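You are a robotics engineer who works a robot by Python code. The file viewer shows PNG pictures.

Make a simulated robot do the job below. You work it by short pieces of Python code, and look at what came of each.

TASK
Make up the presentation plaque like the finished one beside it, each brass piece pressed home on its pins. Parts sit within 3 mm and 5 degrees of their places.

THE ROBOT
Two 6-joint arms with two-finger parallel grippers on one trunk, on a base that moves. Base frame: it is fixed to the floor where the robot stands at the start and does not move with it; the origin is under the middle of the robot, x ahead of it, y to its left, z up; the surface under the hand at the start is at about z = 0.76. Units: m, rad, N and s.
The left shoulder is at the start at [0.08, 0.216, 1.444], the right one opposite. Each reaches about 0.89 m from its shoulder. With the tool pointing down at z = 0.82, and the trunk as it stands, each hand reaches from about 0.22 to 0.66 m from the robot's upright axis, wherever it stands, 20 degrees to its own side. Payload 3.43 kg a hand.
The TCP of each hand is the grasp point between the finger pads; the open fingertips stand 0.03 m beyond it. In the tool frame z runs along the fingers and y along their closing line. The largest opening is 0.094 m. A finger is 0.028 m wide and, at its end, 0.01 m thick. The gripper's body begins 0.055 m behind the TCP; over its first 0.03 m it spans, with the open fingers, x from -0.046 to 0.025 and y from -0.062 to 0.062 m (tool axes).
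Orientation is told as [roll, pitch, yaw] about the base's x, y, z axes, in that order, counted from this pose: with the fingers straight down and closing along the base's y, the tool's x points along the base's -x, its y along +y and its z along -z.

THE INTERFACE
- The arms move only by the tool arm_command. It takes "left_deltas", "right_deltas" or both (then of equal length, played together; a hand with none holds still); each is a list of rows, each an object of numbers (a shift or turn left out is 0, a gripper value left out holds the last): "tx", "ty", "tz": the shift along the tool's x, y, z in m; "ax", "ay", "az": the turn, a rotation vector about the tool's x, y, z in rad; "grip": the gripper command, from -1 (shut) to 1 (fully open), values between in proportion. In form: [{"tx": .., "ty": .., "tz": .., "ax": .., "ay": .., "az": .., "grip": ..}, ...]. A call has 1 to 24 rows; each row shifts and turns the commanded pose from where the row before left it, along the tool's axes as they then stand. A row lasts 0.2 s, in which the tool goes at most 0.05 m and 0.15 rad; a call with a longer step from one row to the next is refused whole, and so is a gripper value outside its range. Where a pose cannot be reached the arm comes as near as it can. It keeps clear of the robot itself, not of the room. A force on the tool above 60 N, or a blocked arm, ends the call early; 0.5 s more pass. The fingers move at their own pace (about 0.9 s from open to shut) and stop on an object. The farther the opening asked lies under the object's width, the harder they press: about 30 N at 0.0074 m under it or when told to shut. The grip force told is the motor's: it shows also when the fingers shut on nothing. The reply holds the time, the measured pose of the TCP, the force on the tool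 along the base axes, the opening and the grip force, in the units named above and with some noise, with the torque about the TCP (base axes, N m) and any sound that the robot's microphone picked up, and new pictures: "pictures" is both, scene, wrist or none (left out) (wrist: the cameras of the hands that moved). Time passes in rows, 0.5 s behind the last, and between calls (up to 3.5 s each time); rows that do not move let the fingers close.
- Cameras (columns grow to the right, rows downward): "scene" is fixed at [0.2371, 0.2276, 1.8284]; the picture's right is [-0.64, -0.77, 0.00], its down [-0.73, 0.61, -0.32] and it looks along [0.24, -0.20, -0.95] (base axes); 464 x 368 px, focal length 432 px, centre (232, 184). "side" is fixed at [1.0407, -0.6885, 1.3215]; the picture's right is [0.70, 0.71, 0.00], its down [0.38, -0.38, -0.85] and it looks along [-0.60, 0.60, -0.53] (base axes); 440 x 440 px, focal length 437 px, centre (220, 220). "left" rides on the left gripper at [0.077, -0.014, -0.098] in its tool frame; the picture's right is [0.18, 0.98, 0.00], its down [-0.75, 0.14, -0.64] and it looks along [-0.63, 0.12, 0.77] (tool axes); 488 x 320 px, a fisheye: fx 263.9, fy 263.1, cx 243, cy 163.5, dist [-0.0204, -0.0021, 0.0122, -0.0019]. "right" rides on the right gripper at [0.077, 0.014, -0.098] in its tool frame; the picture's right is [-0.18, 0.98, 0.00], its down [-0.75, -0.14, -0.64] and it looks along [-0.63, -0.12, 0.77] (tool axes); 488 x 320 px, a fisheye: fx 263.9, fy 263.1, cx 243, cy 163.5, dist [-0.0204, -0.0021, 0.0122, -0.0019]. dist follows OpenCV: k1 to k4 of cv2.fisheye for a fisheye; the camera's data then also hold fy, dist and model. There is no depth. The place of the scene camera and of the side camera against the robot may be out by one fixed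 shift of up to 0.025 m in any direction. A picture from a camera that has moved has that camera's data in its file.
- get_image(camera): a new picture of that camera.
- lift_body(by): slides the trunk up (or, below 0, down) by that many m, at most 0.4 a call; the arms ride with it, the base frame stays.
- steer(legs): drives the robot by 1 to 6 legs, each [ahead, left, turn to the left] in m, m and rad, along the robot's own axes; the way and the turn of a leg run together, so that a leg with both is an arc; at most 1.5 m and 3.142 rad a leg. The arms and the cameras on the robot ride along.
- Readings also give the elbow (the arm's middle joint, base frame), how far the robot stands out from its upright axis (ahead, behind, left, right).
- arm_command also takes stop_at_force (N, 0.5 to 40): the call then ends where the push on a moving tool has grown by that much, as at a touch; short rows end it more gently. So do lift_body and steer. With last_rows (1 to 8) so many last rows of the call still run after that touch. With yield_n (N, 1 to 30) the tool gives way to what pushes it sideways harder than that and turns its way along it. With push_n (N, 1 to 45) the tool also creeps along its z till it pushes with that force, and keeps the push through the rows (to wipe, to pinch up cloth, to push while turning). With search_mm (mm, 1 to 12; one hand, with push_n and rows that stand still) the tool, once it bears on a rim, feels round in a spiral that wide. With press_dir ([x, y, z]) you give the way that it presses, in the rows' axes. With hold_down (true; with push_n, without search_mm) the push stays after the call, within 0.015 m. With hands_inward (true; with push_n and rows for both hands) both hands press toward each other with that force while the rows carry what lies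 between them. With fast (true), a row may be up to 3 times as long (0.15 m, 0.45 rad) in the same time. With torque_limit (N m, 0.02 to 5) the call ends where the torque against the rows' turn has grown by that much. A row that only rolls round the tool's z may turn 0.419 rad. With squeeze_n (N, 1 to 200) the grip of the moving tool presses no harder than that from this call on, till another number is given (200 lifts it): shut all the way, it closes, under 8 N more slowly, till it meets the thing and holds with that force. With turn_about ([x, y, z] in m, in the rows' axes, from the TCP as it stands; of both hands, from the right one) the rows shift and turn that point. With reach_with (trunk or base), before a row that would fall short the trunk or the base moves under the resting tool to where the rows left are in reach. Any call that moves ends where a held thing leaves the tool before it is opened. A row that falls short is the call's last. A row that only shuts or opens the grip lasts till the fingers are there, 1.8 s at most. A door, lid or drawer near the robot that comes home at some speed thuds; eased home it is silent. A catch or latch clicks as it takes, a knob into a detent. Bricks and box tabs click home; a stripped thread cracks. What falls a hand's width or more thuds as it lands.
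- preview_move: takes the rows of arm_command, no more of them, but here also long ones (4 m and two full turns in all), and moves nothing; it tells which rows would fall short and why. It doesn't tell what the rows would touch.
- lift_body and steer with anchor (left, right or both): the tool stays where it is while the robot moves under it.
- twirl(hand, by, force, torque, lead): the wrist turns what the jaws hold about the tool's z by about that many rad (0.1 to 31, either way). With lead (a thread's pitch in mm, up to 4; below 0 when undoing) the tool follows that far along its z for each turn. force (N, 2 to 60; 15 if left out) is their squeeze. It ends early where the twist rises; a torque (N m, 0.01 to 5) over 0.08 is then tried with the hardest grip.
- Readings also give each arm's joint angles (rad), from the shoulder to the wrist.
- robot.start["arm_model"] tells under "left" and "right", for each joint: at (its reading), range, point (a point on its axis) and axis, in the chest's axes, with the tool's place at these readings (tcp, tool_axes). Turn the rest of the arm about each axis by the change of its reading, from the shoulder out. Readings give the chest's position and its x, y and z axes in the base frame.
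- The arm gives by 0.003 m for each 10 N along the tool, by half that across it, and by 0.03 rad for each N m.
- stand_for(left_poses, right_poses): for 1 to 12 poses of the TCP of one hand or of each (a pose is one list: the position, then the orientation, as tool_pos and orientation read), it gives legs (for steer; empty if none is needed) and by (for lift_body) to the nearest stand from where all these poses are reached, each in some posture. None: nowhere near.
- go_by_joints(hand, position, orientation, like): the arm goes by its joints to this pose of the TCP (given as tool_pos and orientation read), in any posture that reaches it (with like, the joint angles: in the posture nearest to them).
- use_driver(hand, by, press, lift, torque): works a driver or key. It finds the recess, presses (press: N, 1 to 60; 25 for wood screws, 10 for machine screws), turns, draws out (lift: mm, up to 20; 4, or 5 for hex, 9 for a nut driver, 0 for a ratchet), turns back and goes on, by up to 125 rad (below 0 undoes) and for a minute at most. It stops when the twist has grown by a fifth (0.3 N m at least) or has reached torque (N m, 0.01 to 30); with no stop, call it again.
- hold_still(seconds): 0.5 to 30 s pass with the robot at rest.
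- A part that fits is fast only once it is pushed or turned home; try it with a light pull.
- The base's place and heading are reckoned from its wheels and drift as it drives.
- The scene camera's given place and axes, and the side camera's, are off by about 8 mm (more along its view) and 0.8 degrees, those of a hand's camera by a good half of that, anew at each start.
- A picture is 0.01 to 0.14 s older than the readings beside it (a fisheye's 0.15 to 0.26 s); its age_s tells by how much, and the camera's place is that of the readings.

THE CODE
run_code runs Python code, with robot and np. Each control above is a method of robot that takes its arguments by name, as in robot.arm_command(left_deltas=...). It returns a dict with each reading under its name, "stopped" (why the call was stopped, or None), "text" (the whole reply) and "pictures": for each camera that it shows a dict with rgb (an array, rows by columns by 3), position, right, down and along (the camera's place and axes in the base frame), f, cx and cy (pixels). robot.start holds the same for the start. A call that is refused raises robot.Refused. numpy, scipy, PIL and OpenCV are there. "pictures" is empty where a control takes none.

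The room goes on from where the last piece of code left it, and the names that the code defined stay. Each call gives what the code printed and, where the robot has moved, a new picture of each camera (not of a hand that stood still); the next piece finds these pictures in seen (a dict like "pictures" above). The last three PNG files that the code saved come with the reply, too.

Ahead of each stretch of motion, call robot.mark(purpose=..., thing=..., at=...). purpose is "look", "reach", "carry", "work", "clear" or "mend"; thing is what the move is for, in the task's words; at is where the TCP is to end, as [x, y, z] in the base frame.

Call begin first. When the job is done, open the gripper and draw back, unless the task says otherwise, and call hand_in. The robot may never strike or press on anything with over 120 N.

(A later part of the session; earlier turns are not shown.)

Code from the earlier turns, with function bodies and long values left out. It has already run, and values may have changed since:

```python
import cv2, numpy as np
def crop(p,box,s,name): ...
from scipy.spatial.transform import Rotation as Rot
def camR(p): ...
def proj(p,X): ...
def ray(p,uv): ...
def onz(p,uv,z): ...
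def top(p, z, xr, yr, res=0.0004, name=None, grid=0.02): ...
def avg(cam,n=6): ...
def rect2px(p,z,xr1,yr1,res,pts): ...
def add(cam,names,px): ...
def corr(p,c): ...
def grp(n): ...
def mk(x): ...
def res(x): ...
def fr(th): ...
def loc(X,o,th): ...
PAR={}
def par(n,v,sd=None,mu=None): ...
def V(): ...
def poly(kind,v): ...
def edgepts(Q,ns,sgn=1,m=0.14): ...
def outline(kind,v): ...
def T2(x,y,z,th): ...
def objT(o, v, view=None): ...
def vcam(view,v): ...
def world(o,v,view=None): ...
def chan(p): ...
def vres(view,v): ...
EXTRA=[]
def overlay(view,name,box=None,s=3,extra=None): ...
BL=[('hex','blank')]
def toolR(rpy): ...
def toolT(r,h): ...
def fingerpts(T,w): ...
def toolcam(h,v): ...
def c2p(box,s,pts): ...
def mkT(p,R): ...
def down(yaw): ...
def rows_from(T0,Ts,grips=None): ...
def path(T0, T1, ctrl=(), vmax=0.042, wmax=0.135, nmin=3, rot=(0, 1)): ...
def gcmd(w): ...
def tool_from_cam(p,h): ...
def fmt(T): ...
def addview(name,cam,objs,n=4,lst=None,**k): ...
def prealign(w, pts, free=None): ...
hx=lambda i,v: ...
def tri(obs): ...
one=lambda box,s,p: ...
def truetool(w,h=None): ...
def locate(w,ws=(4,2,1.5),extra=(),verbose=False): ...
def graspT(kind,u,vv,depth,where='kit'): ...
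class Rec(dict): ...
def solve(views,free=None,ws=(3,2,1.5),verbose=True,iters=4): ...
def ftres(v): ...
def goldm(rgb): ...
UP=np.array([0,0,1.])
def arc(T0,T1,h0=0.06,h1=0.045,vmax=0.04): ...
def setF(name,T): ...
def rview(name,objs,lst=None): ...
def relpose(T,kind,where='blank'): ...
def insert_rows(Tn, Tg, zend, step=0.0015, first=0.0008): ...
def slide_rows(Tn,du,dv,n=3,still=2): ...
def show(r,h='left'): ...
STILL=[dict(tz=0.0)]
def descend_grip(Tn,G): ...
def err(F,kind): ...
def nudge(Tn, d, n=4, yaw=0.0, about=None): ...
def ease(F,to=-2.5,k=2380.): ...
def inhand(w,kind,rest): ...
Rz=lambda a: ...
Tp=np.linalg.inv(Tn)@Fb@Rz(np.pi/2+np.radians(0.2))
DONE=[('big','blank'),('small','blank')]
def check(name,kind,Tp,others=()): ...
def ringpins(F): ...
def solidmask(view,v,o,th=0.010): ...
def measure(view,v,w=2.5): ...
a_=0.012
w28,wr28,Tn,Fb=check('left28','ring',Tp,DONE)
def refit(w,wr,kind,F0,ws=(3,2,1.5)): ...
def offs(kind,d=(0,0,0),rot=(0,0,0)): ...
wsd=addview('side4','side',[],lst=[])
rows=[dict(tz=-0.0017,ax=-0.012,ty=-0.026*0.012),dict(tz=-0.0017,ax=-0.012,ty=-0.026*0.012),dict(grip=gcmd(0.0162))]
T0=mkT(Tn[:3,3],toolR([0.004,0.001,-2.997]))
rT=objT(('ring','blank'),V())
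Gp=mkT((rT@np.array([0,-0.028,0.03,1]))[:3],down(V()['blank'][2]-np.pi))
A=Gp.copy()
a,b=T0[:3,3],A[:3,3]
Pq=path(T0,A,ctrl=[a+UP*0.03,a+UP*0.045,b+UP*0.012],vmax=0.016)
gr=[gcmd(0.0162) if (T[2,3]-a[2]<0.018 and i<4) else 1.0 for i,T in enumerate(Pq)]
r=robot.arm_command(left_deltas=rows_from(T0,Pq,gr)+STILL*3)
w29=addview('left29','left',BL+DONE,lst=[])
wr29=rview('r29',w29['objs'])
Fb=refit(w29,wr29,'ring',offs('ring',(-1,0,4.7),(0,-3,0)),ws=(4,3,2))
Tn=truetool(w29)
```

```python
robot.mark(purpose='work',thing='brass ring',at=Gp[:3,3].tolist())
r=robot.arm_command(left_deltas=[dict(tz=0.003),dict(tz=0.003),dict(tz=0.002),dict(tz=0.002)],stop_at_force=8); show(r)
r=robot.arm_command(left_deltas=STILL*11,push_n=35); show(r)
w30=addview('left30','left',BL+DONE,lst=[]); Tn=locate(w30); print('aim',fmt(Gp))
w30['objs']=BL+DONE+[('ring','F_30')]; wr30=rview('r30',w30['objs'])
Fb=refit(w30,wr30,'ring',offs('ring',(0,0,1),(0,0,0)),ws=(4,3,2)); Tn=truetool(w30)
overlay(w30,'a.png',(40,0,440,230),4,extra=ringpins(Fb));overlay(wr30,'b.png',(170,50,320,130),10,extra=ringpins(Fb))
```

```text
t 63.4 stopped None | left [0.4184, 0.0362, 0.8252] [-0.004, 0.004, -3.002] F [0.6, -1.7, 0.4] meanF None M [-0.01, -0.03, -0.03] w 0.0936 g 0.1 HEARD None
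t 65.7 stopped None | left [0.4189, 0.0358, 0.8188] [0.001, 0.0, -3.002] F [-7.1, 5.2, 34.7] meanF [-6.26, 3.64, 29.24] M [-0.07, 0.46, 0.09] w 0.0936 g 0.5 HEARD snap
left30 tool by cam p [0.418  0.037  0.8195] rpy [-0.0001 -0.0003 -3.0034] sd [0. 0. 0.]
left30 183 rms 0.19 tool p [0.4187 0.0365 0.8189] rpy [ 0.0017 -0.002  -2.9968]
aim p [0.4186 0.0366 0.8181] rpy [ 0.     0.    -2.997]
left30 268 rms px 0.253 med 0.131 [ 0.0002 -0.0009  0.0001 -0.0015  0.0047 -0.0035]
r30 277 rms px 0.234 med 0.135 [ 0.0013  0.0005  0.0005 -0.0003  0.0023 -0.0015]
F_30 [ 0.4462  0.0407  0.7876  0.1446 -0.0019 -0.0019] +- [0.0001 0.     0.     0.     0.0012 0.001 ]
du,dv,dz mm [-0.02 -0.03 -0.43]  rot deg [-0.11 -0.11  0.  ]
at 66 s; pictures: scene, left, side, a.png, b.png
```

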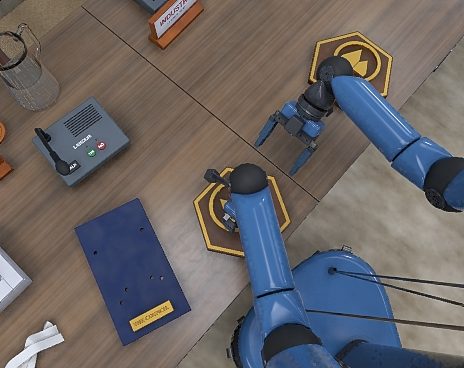

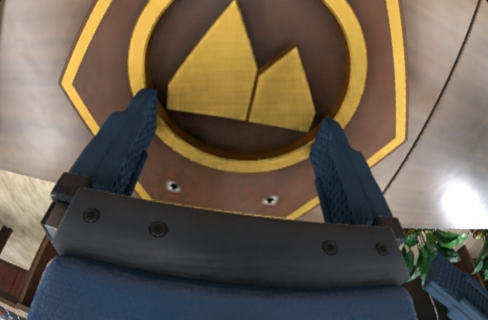

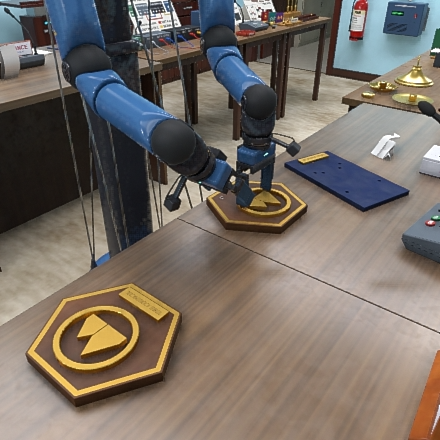

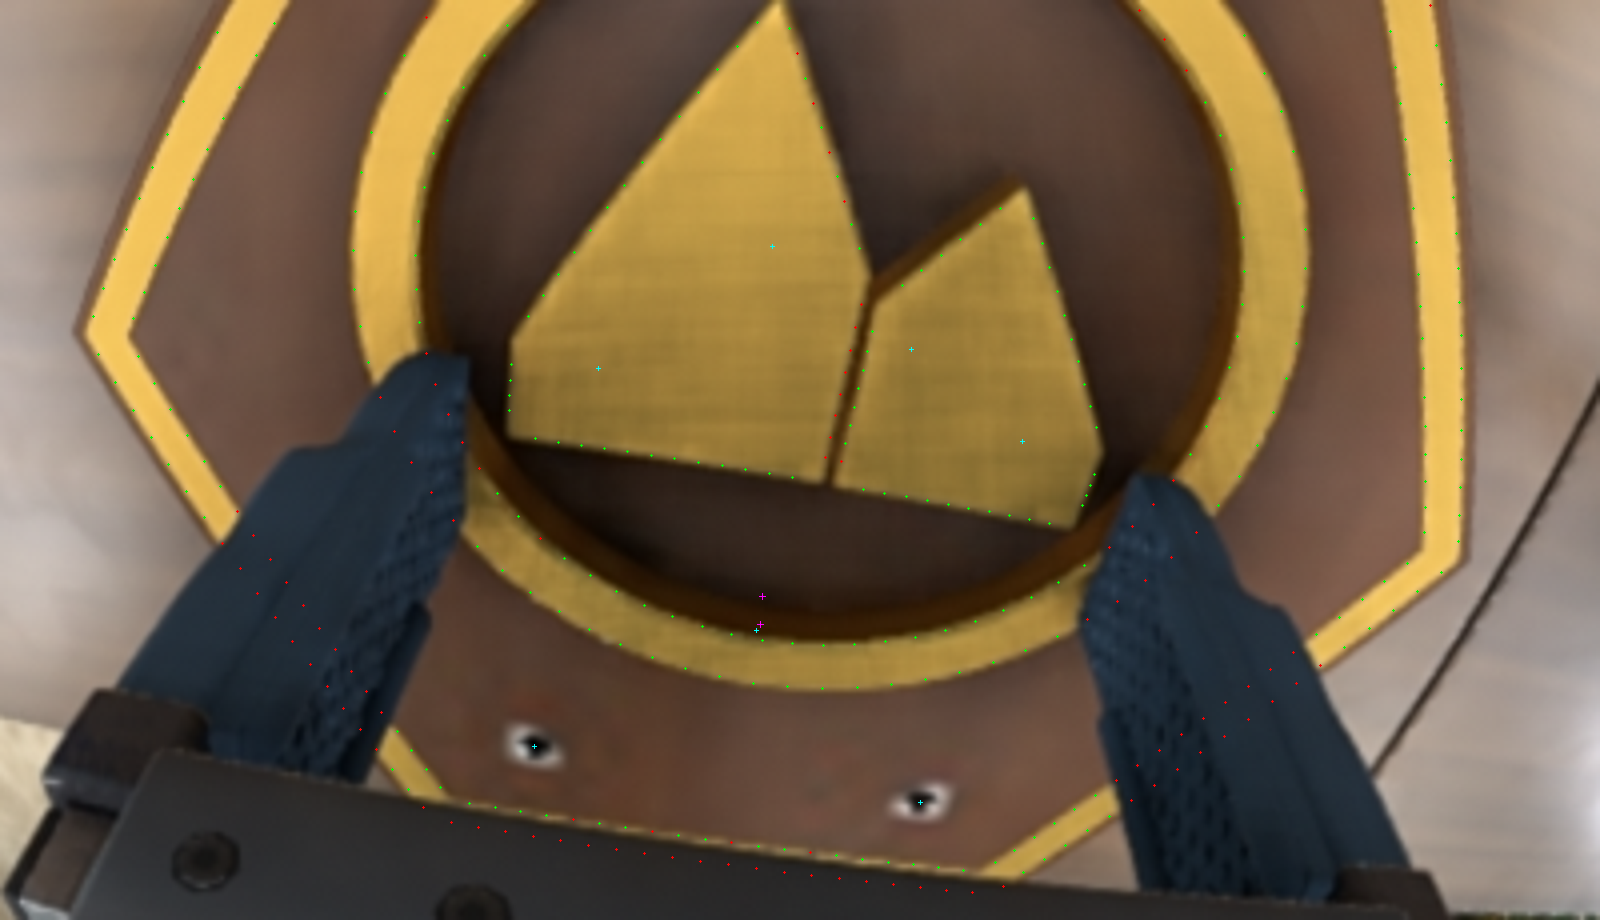

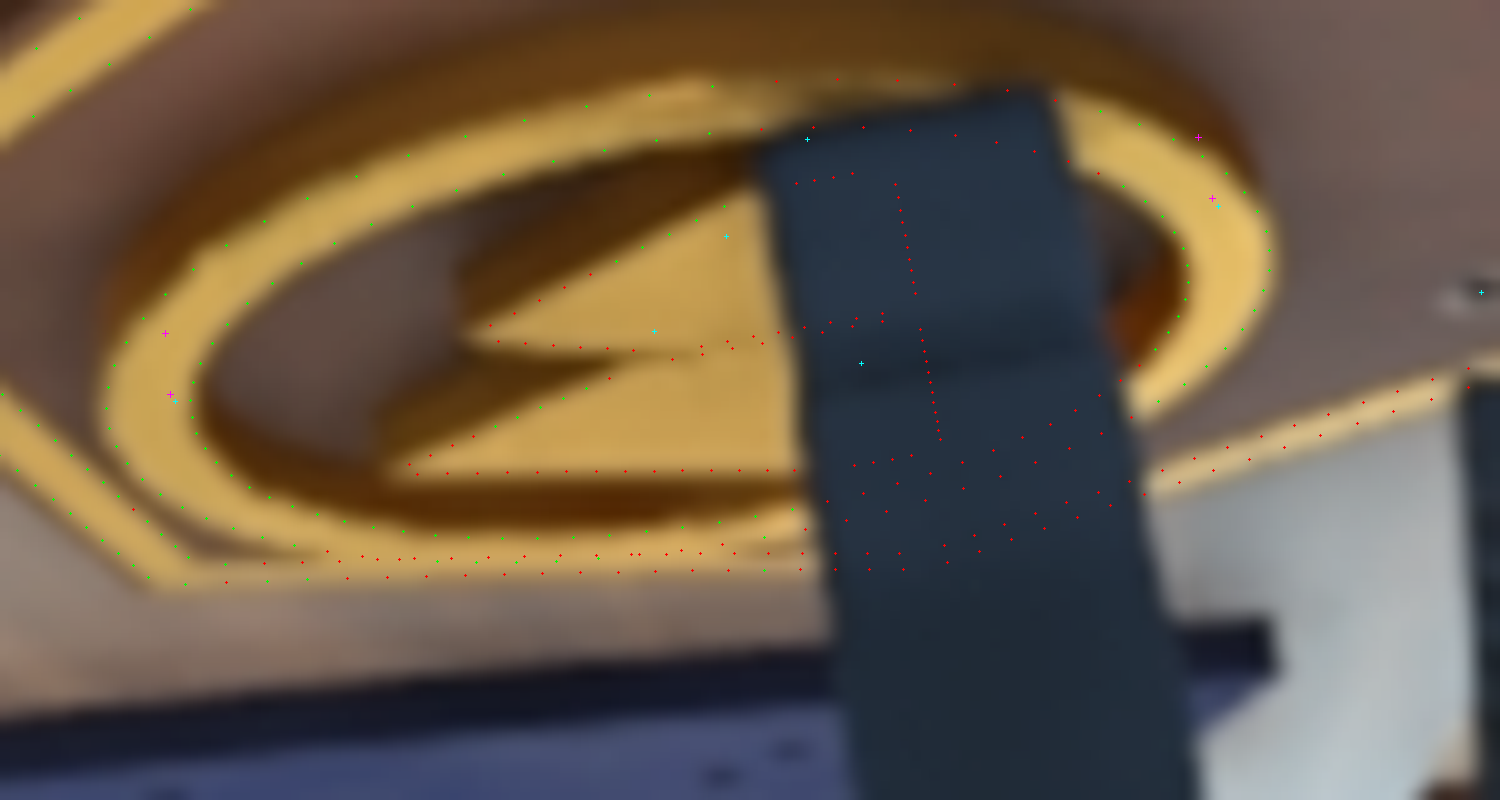

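```python
DONE=[('big','blank'),('small','blank'),('ring','blank')]
robot.mark(purpose='clear',thing='brass ring',at=(Tn[:3,3]+UP*0.005).tolist())
r=robot.arm_command(left_deltas=[dict(tz=-0.005),dict(tz=-0.007),dict(tz=-0.007)]); show(r)
T0=mkT(Tn[:3,3]+UP*0.0045,toolR([-0.002,0.002,-2.997]))
G=graspT('plate',0,0,0.006); A=G.copy(); A[2,3]+=0.018
Pq=arc(T0,A,0.03,0.035); gr=np.interp(np.arange(len(Pq)),[1,len(Pq)-4],[1,gcmd(0.036)])
robot.mark(purpose='reach',thing='brass name plate',at=G[:3,3].tolist())
r=robot.arm_command(left_deltas=rows_from(T0,Pq,gr)+STILL*3); show(r)
w31=addview('left31','left',[('plate','kit')],lst=[]); Tn=locate(w31,ws=(5,3,1.5)); print('aim',fmt(A))
overlay(w31,'a.png',(60,0,440,220),4)
```

```text
t 66.8 stopped None | left [0.4207, 0.036, 0.8246] [-0.004, 0.003, -3.003] F [-0.3, 0.8, 0.2] meanF None M [-0.05, 0.02, 0.01] w 0.0933 g 0.0 HEARD None
t 70.7 stopped None | left [0.3728, 0.3558, 0.8251] [-0.004, 0.006, -1.79] F [0.5, 0.5, 0.1] meanF [0.09, 0.26, 0.05] M [0.0, 0.01, 0.0] w 0.0363 g 0.1 HEARD None
left31 tool by cam p [0.3708 0.356  0.8241] rpy [-0.0051  0.0041 -1.7937] sd [0. 0. 0.]
left31 47 rms 0.16 tool p [0.3718 0.3559 0.8236] rpy [-0.0049 -0.0008 -1.7927]
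aim p [0.3691 0.3539 0.8222] rpy [ 0.      0.     -1.7846]
at 71 s; pictures: scene, left, side, a.png
```

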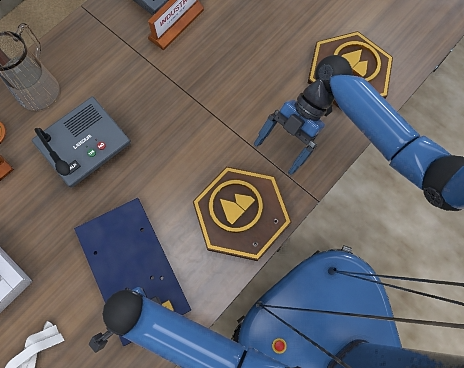

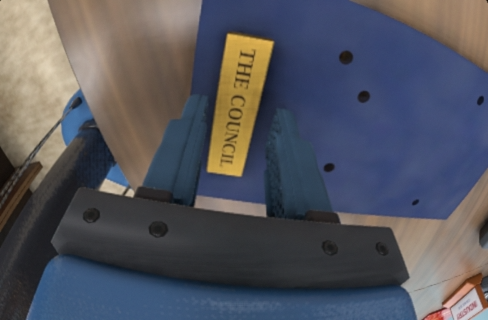

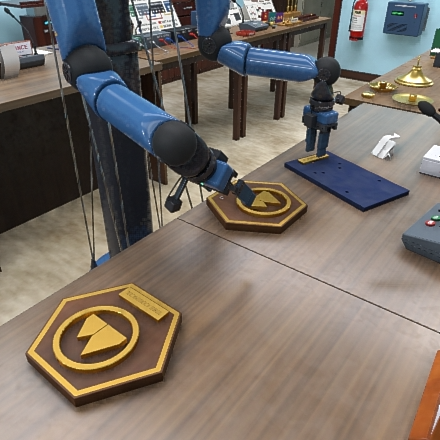

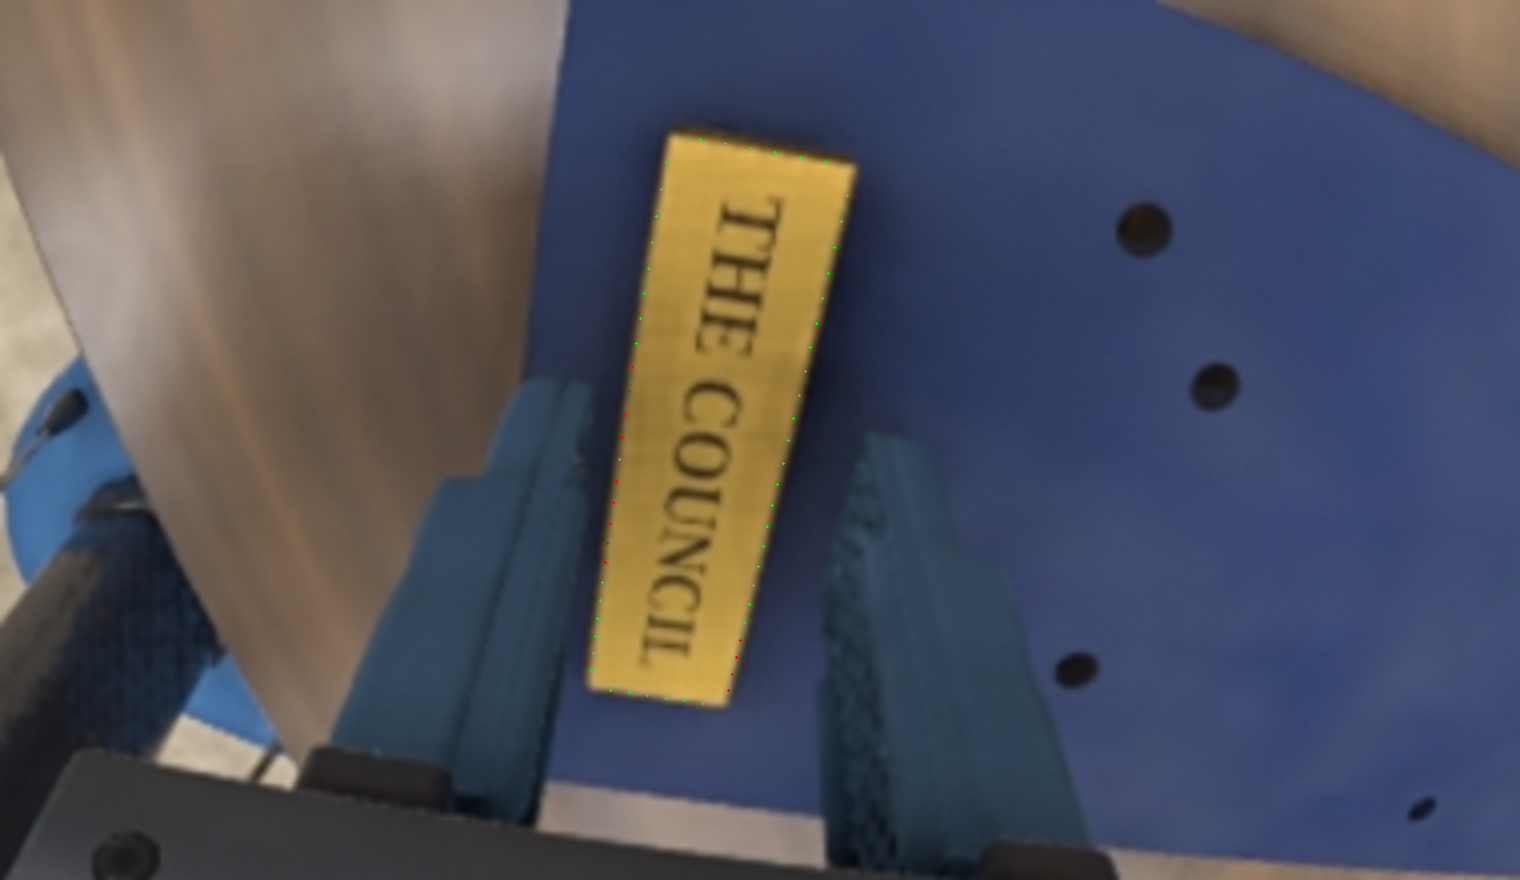

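```python
G2=G.copy(); G2[:2,3]=Tn[:2,3]+0.8*(G[:2,3]-Tn[:2,3])
r=descend_grip(Tn,G2)
w32=addview('left32','left',[('plate','kit')],lst=[]); Tn=locate(w32,ws=(4,2,1.5))
Tp=np.linalg.inv(Tn)@objT(('plate','kit'),V()); print(Tp)
overlay(w32,'a.png',(60,0,440,220),4)
```

```text
t 72.0 stopped None | left [0.3703, 0.3537, 0.8042] [0.002, 0.0, -1.783] F [-0.3, -0.3, 0.4] meanF None M [0.01, 0.02, -0.04] w 0.0363 g 0.1 HEARD None
t 72.7 stopped None | left [0.3706, 0.3536, 0.8043] [0.006, 0.005, -1.782] F [-0.2, -0.5, 0.2] meanF [-0.1, -0.18, 0.13] M [0.02, 0.02, -0.05] w 0.0254 g 29.9 HEARD None
left32 tool by cam p [0.371  0.3529 0.8045] rpy [ 0.0053  0.004  -1.7834] sd [0. 0. 0.]
left32 26 rms 0.16 tool p [0.3692 0.3536 0.8037] rpy [ 0.0042 -0.0004 -1.7866]
[[-1.      0.002  -0.0004  0.0003]
 [ 0.002   1.      0.0042 -0.0002]
 [ 0.0004  0.0042 -1.      0.0236]
 [ 0.      0.      0.      1.    ]]
at 73 s; pictures: scene, left, side, a.png
```

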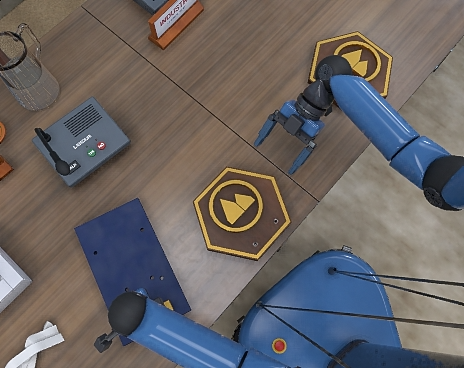

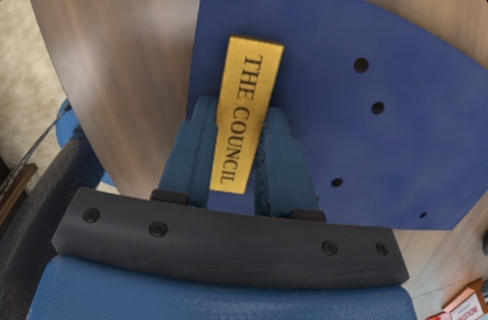

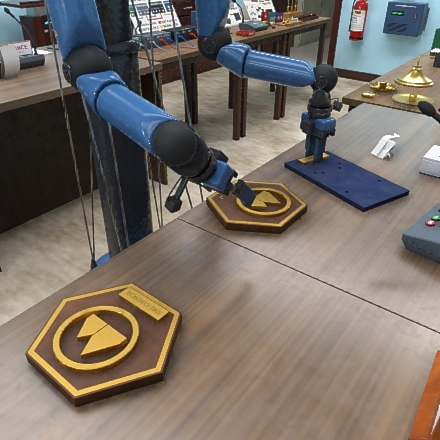

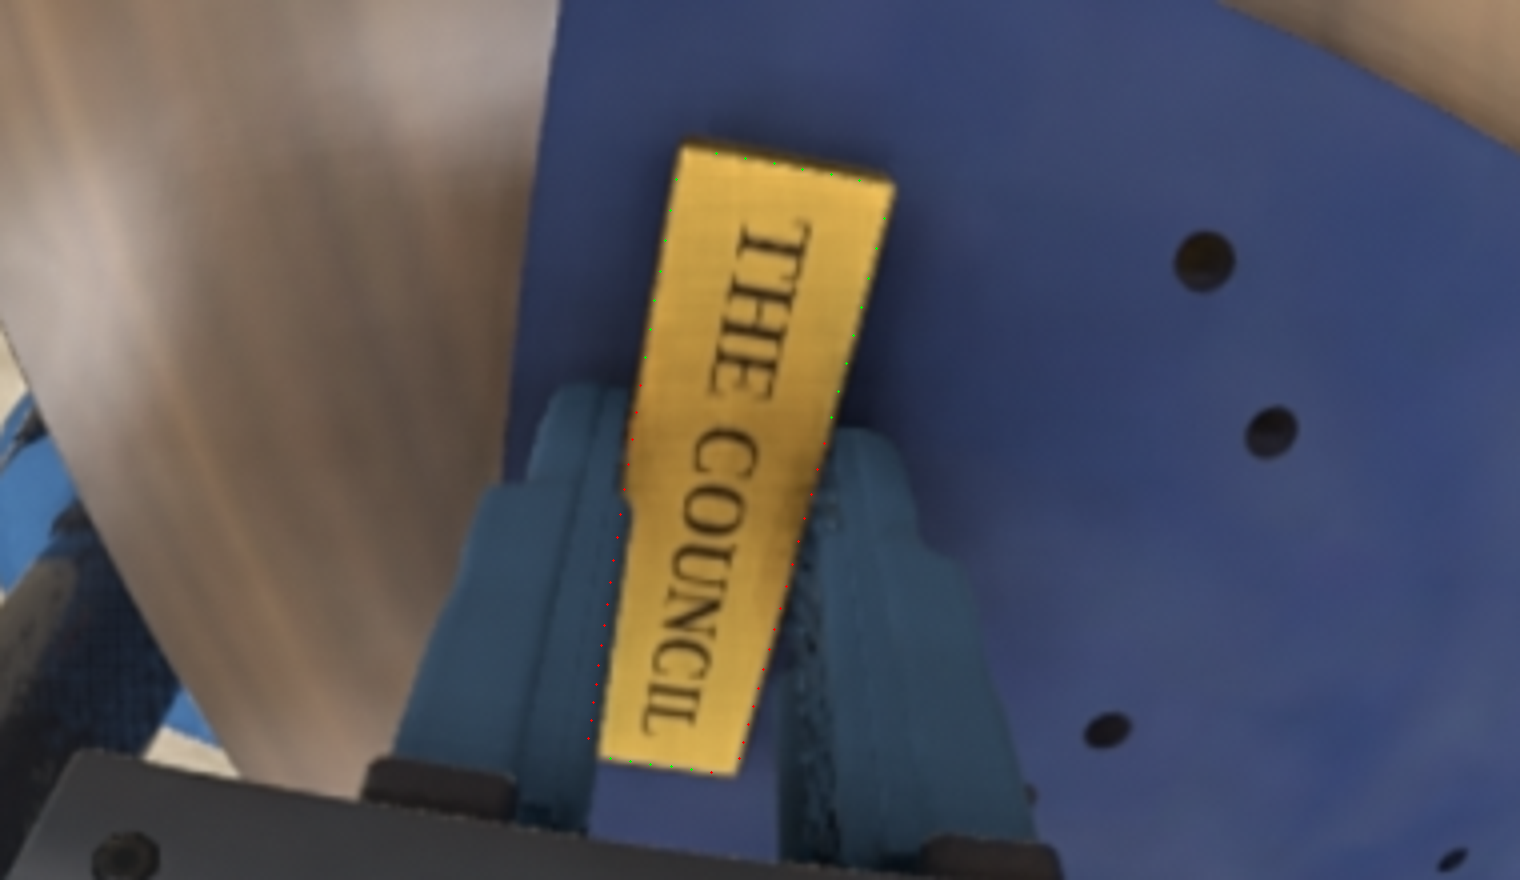

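```python
Tg=objT(('plate','blank'),V())@np.linalg.inv(Tp); Hh=Tg.copy(); Hh[2,3]+=0.014
Pq=arc(Tn,Hh,0.06,0.05); rows=rows_from(Tn,Pq)+STILL*4
pv=robot.preview_move(left_deltas=rows)['text']; print(pv)
assert 'every row is in reach' in pv
robot.mark(purpose='carry',thing='brass name plate',at=Tg[:3,3].tolist())
r=robot.arm_command(left_deltas=rows); show(r)
w33,wr33,Tn,Fb=check('left33','plate',Tp,DONE)
def platepins(F): return np.array([(F@np.array([s*0.038,0,z,1]))[:3] for s in(1,-1) for z in(-0.008,-0.016)])
overlay(w33,'a.png',(100,0,488,220),4,extra=platepins(Fb));overlay(wr33,'b.png',(270,30,370,110),14,extra=platepins(Fb))
```

```text
every row is in reach
t 76.4 stopped None | left [0.3497, 0.026, 0.8247] [0.009, 0.002, -1.426] F [0.5, -0.3, -1.6] meanF [0.15, -0.24, -2.08] M [0.02, -0.02, 0.01] w 0.0254 g 30.1 HEARD None
left33 tool by cam p [0.35   0.0258 0.8237] rpy [ 0.0094  0.0023 -1.4284] sd [0. 0. 0.]
left33 307 rms 0.34 tool p [0.3508 0.0258 0.8236] rpy [ 0.0075  0.0016 -1.4218]
by hand   du,dv,dz mm [ 0.44  1.19 14.05]  rot deg [0.19 0.12 0.37]
by both   du,dv,dz mm [ 0.09  0.9  14.14]  rot deg [0.03 0.74 0.06]
at 76 s; pictures: scene, left, side, a.png, b.png
```

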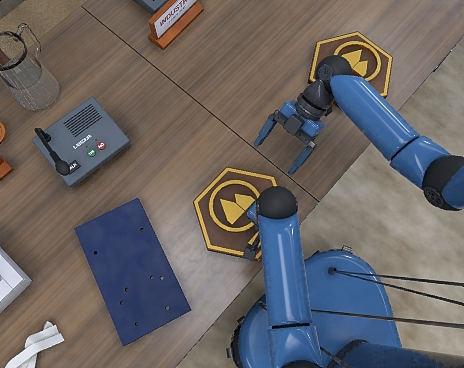

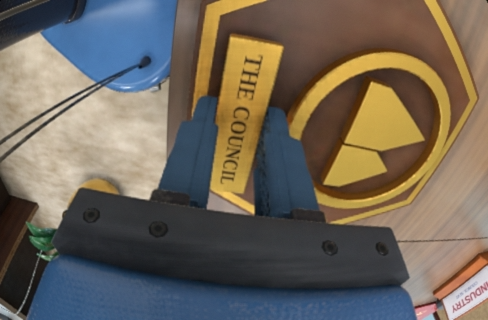

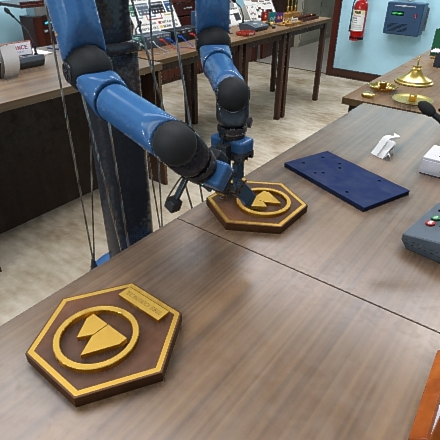

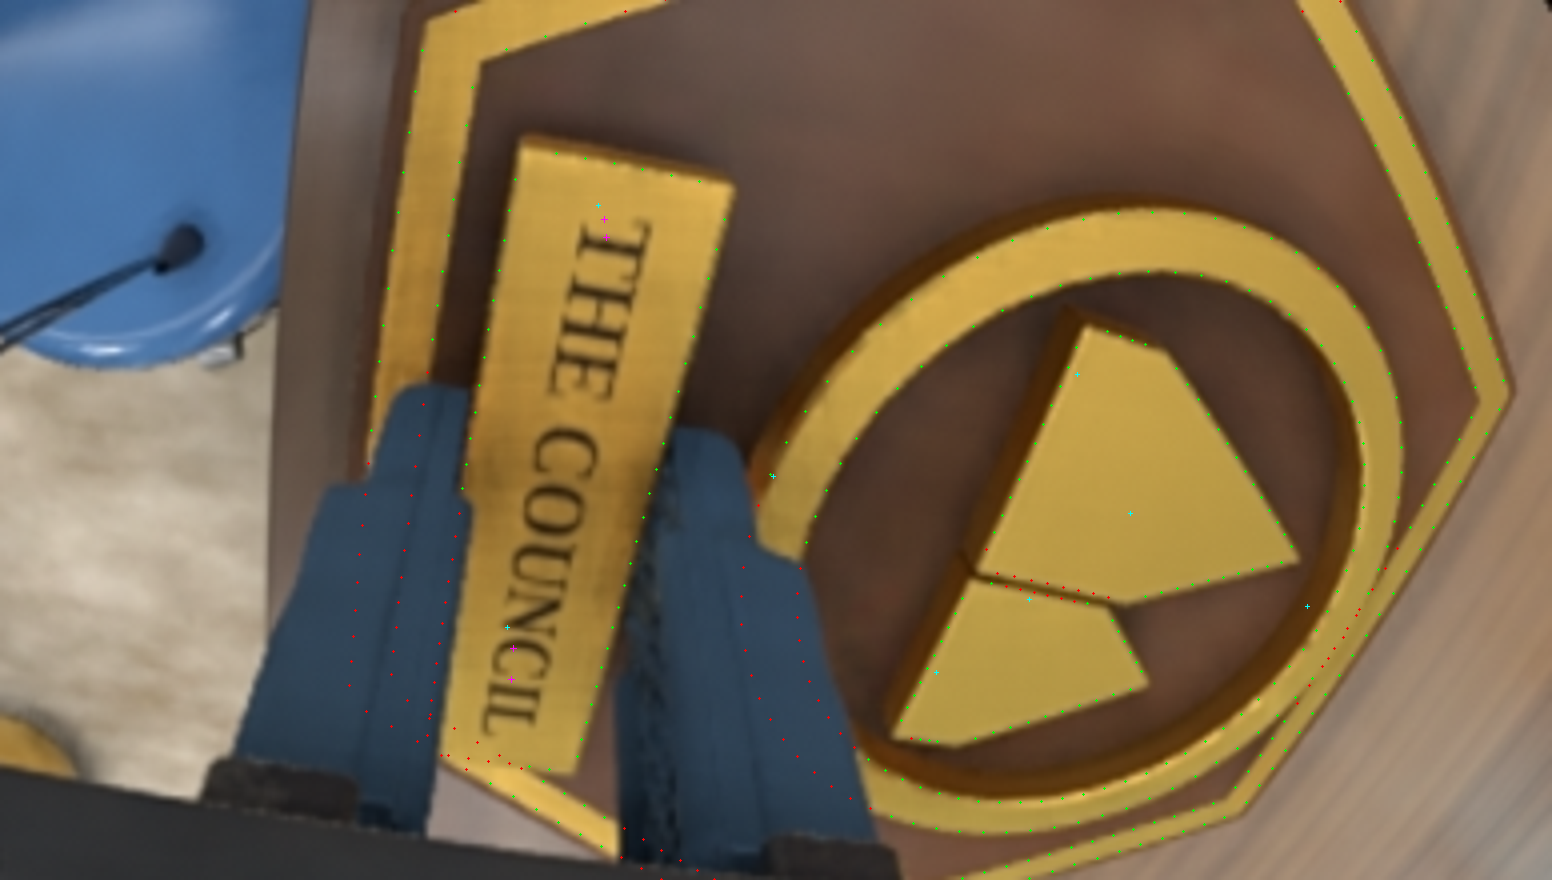

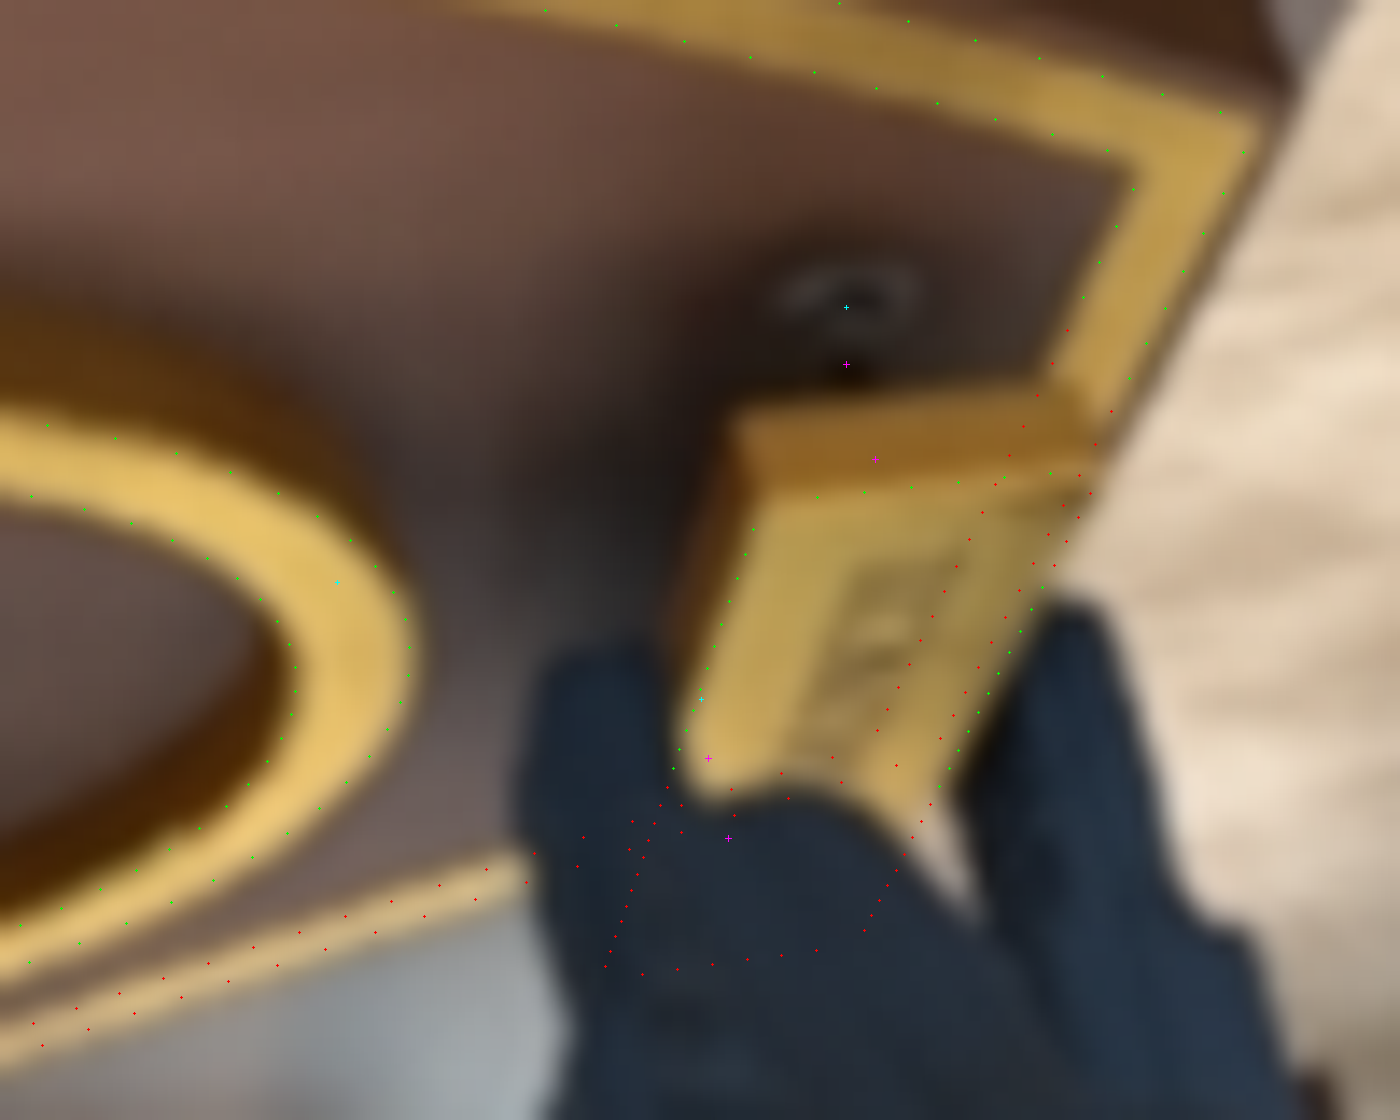

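```python
robot.mark(purpose='work',thing='brass name plate',at=Tg[:3,3].tolist())
r=robot.arm_command(left_deltas=nudge(Tn,[-0.0001,-0.0007,-0.0052])+STILL*3,stop_at_force=4); show(r)
w34,wr34,Tn,Fb=check('left34','plate',Tp,DONE)
```

```text
t 78.0 stopped stopped in row 5 (left hand): the force on the tool changed by as much as was asked; the commanded pose now lies on the row's line, as far along as the tool got | left [0.3496, 0.0248, 0.8193] [0.003, 0.002, -1.429] F [0.4, -0.3, -1.4] meanF None M [-0.01, 0.08, -0.01] w 0.0254 g 30.2 HEARD None
left34 tool by cam p [0.3482 0.026  0.8184] rpy [ 0.0017  0.0032 -1.43  ] sd [0. 0. 0.]
left34 295 rms 0.37 tool p [0.3497 0.0252 0.8185] rpy [ 0.0015  0.003  -1.4219]
by hand   du,dv,dz mm [ 0.88 -0.08  8.93]  rot deg [-0.16  0.2   0.36]
by both   du,dv,dz mm [ 0.47 -0.38  9.  ]  rot deg [-0.73  0.45 -0.01]
at 78 s; pictures: scene, left, side
```

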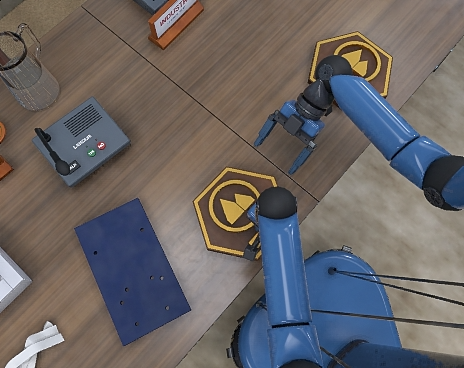

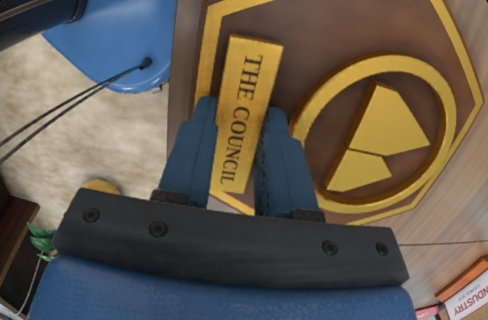

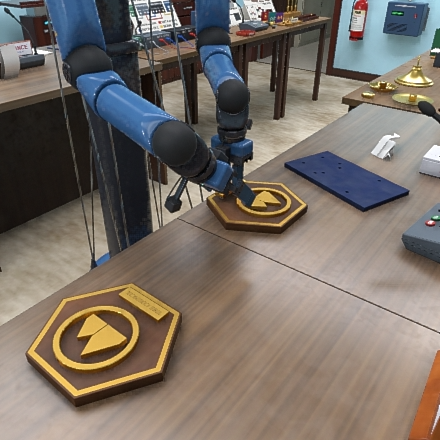

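```python
r=robot.arm_command(left_deltas=slide_rows(Tn,-0.0005,0.0003,1,7),push_n=15); show(r)
w35,wr35,Tn,Fb=check('left35','plate',Tp,DONE)
overlay(w35,'a.png',(100,0,488,220),4,extra=platepins(Fb));overlay(wr35,'b.png',(270,30,370,110),14,extra=platepins(Fb))
```

```text
t 79.9 stopped None | left [0.3498, 0.0258, 0.813] [0.004, 0.002, -1.429] F [-2.9, -0.1, 9.1] meanF [-3.23, 1.03, 9.51] M [0.03, 0.11, -0.02] w 0.0254 g 30.0 HEARD snap
left35 tool by cam p [0.3497 0.0262 0.8115] rpy [ 0.0053  0.003  -1.4297] sd [0. 0. 0.]
left35 284 rms 0.38 tool p [0.3496 0.0258 0.812 ] rpy [ 0.0019  0.0016 -1.4235]
by hand   du,dv,dz mm [ 0.28 -0.1   2.43]  rot deg [-0.13  0.12  0.27]
by both   du,dv,dz mm [-0.02 -0.39  2.5 ]  rot deg [-0.37  0.37  0.  ]
at 80 s; pictures: scene, left, side, a.png, b.png
```

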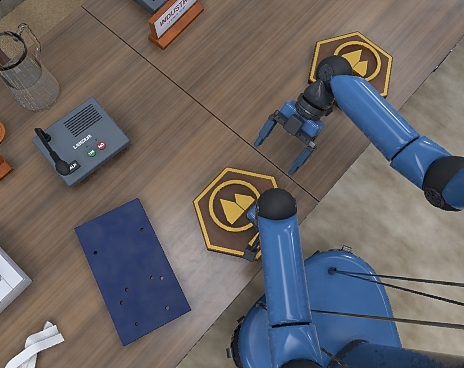

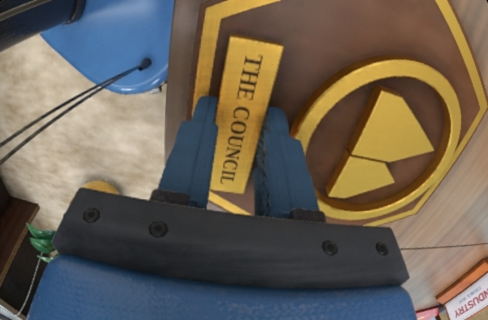

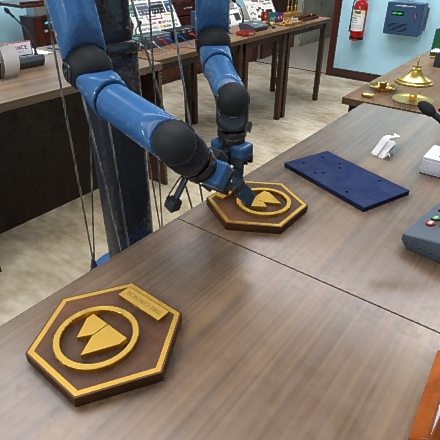

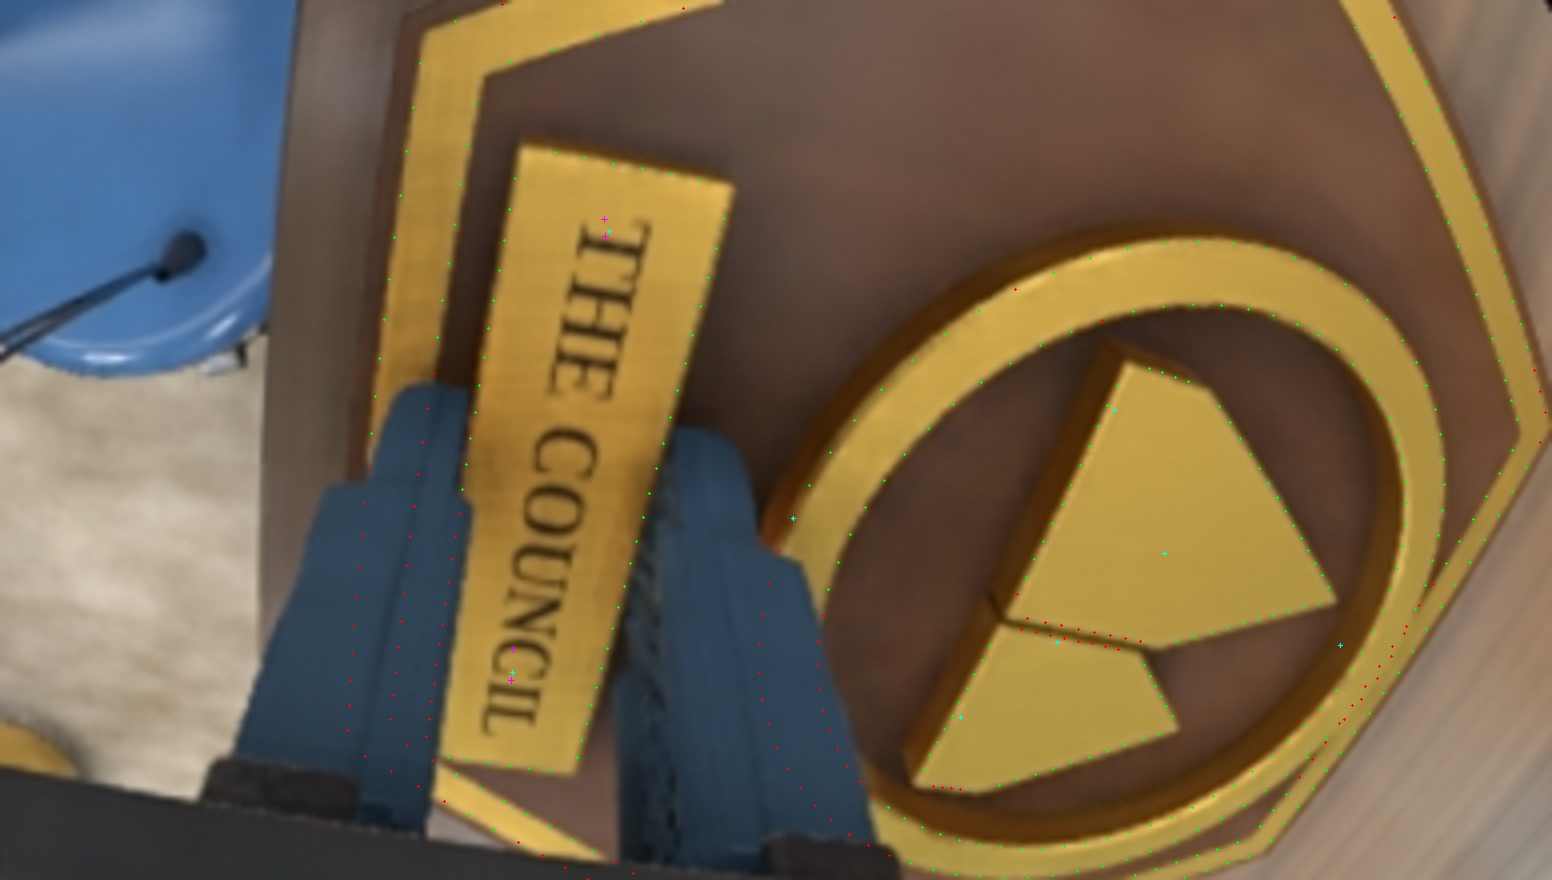

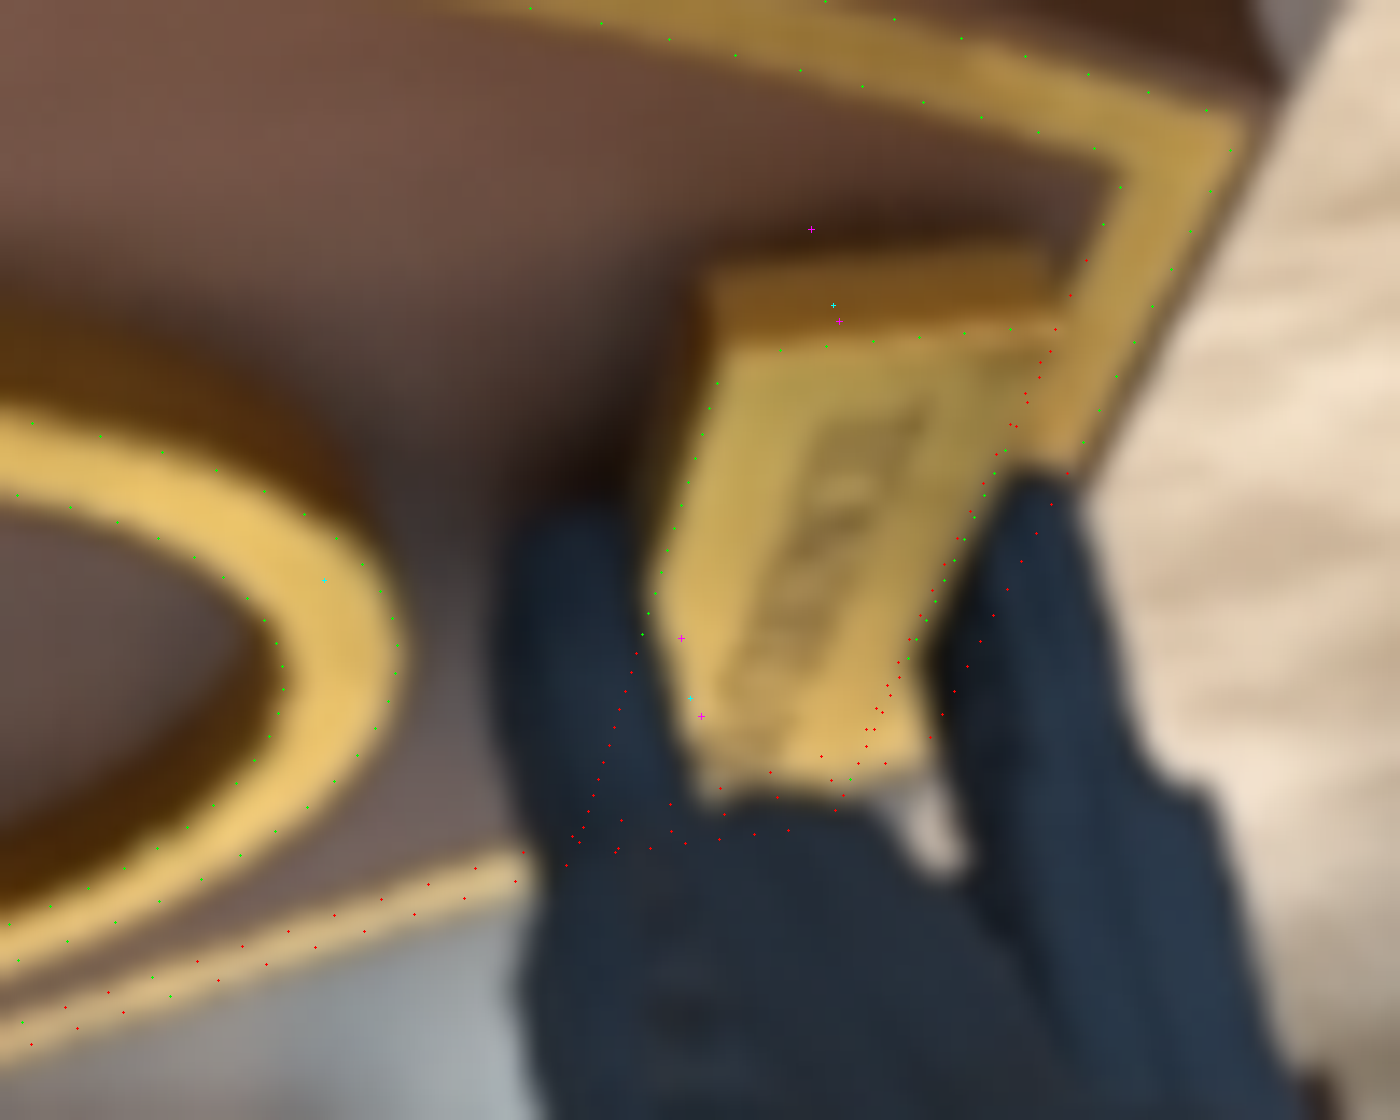

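```python
r=robot.arm_command(left_deltas=STILL*7,push_n=30); show(r)
w36,wr36,Tn,Fb=check('left36','plate',Tp,DONE)
overlay(w36,'a.png',(100,0,488,220),4);overlay(wr36,'b.png',(270,30,370,110),14)
```

```text
t 81.5 stopped None | left [0.3505, 0.0252, 0.8108] [0.004, 0.002, -1.429] F [-6.7, 3.1, 26.3] meanF [-5.71, 2.77, 25.11] M [0.09, 0.2, 0.0] w 0.0254 g 29.9 HEARD None
left36 tool by cam p [0.3483 0.0249 0.8101] rpy [ 0.0039  0.0027 -1.4324] sd [0. 0. 0.]
left36 280 rms 0.37 tool p [0.3494 0.0258 0.8099] rpy [ 0.0042  0.0015 -1.4246]
by hand   du,dv,dz mm [ 0.19 -0.24  0.32]  rot deg [-0.    0.11  0.2 ]
by both   du,dv,dz mm [ 0.03 -0.45  0.19]  rot deg [ 0.03  0.24 -0.05]
at 82 s; pictures: scene, side, a.png, b.png
```

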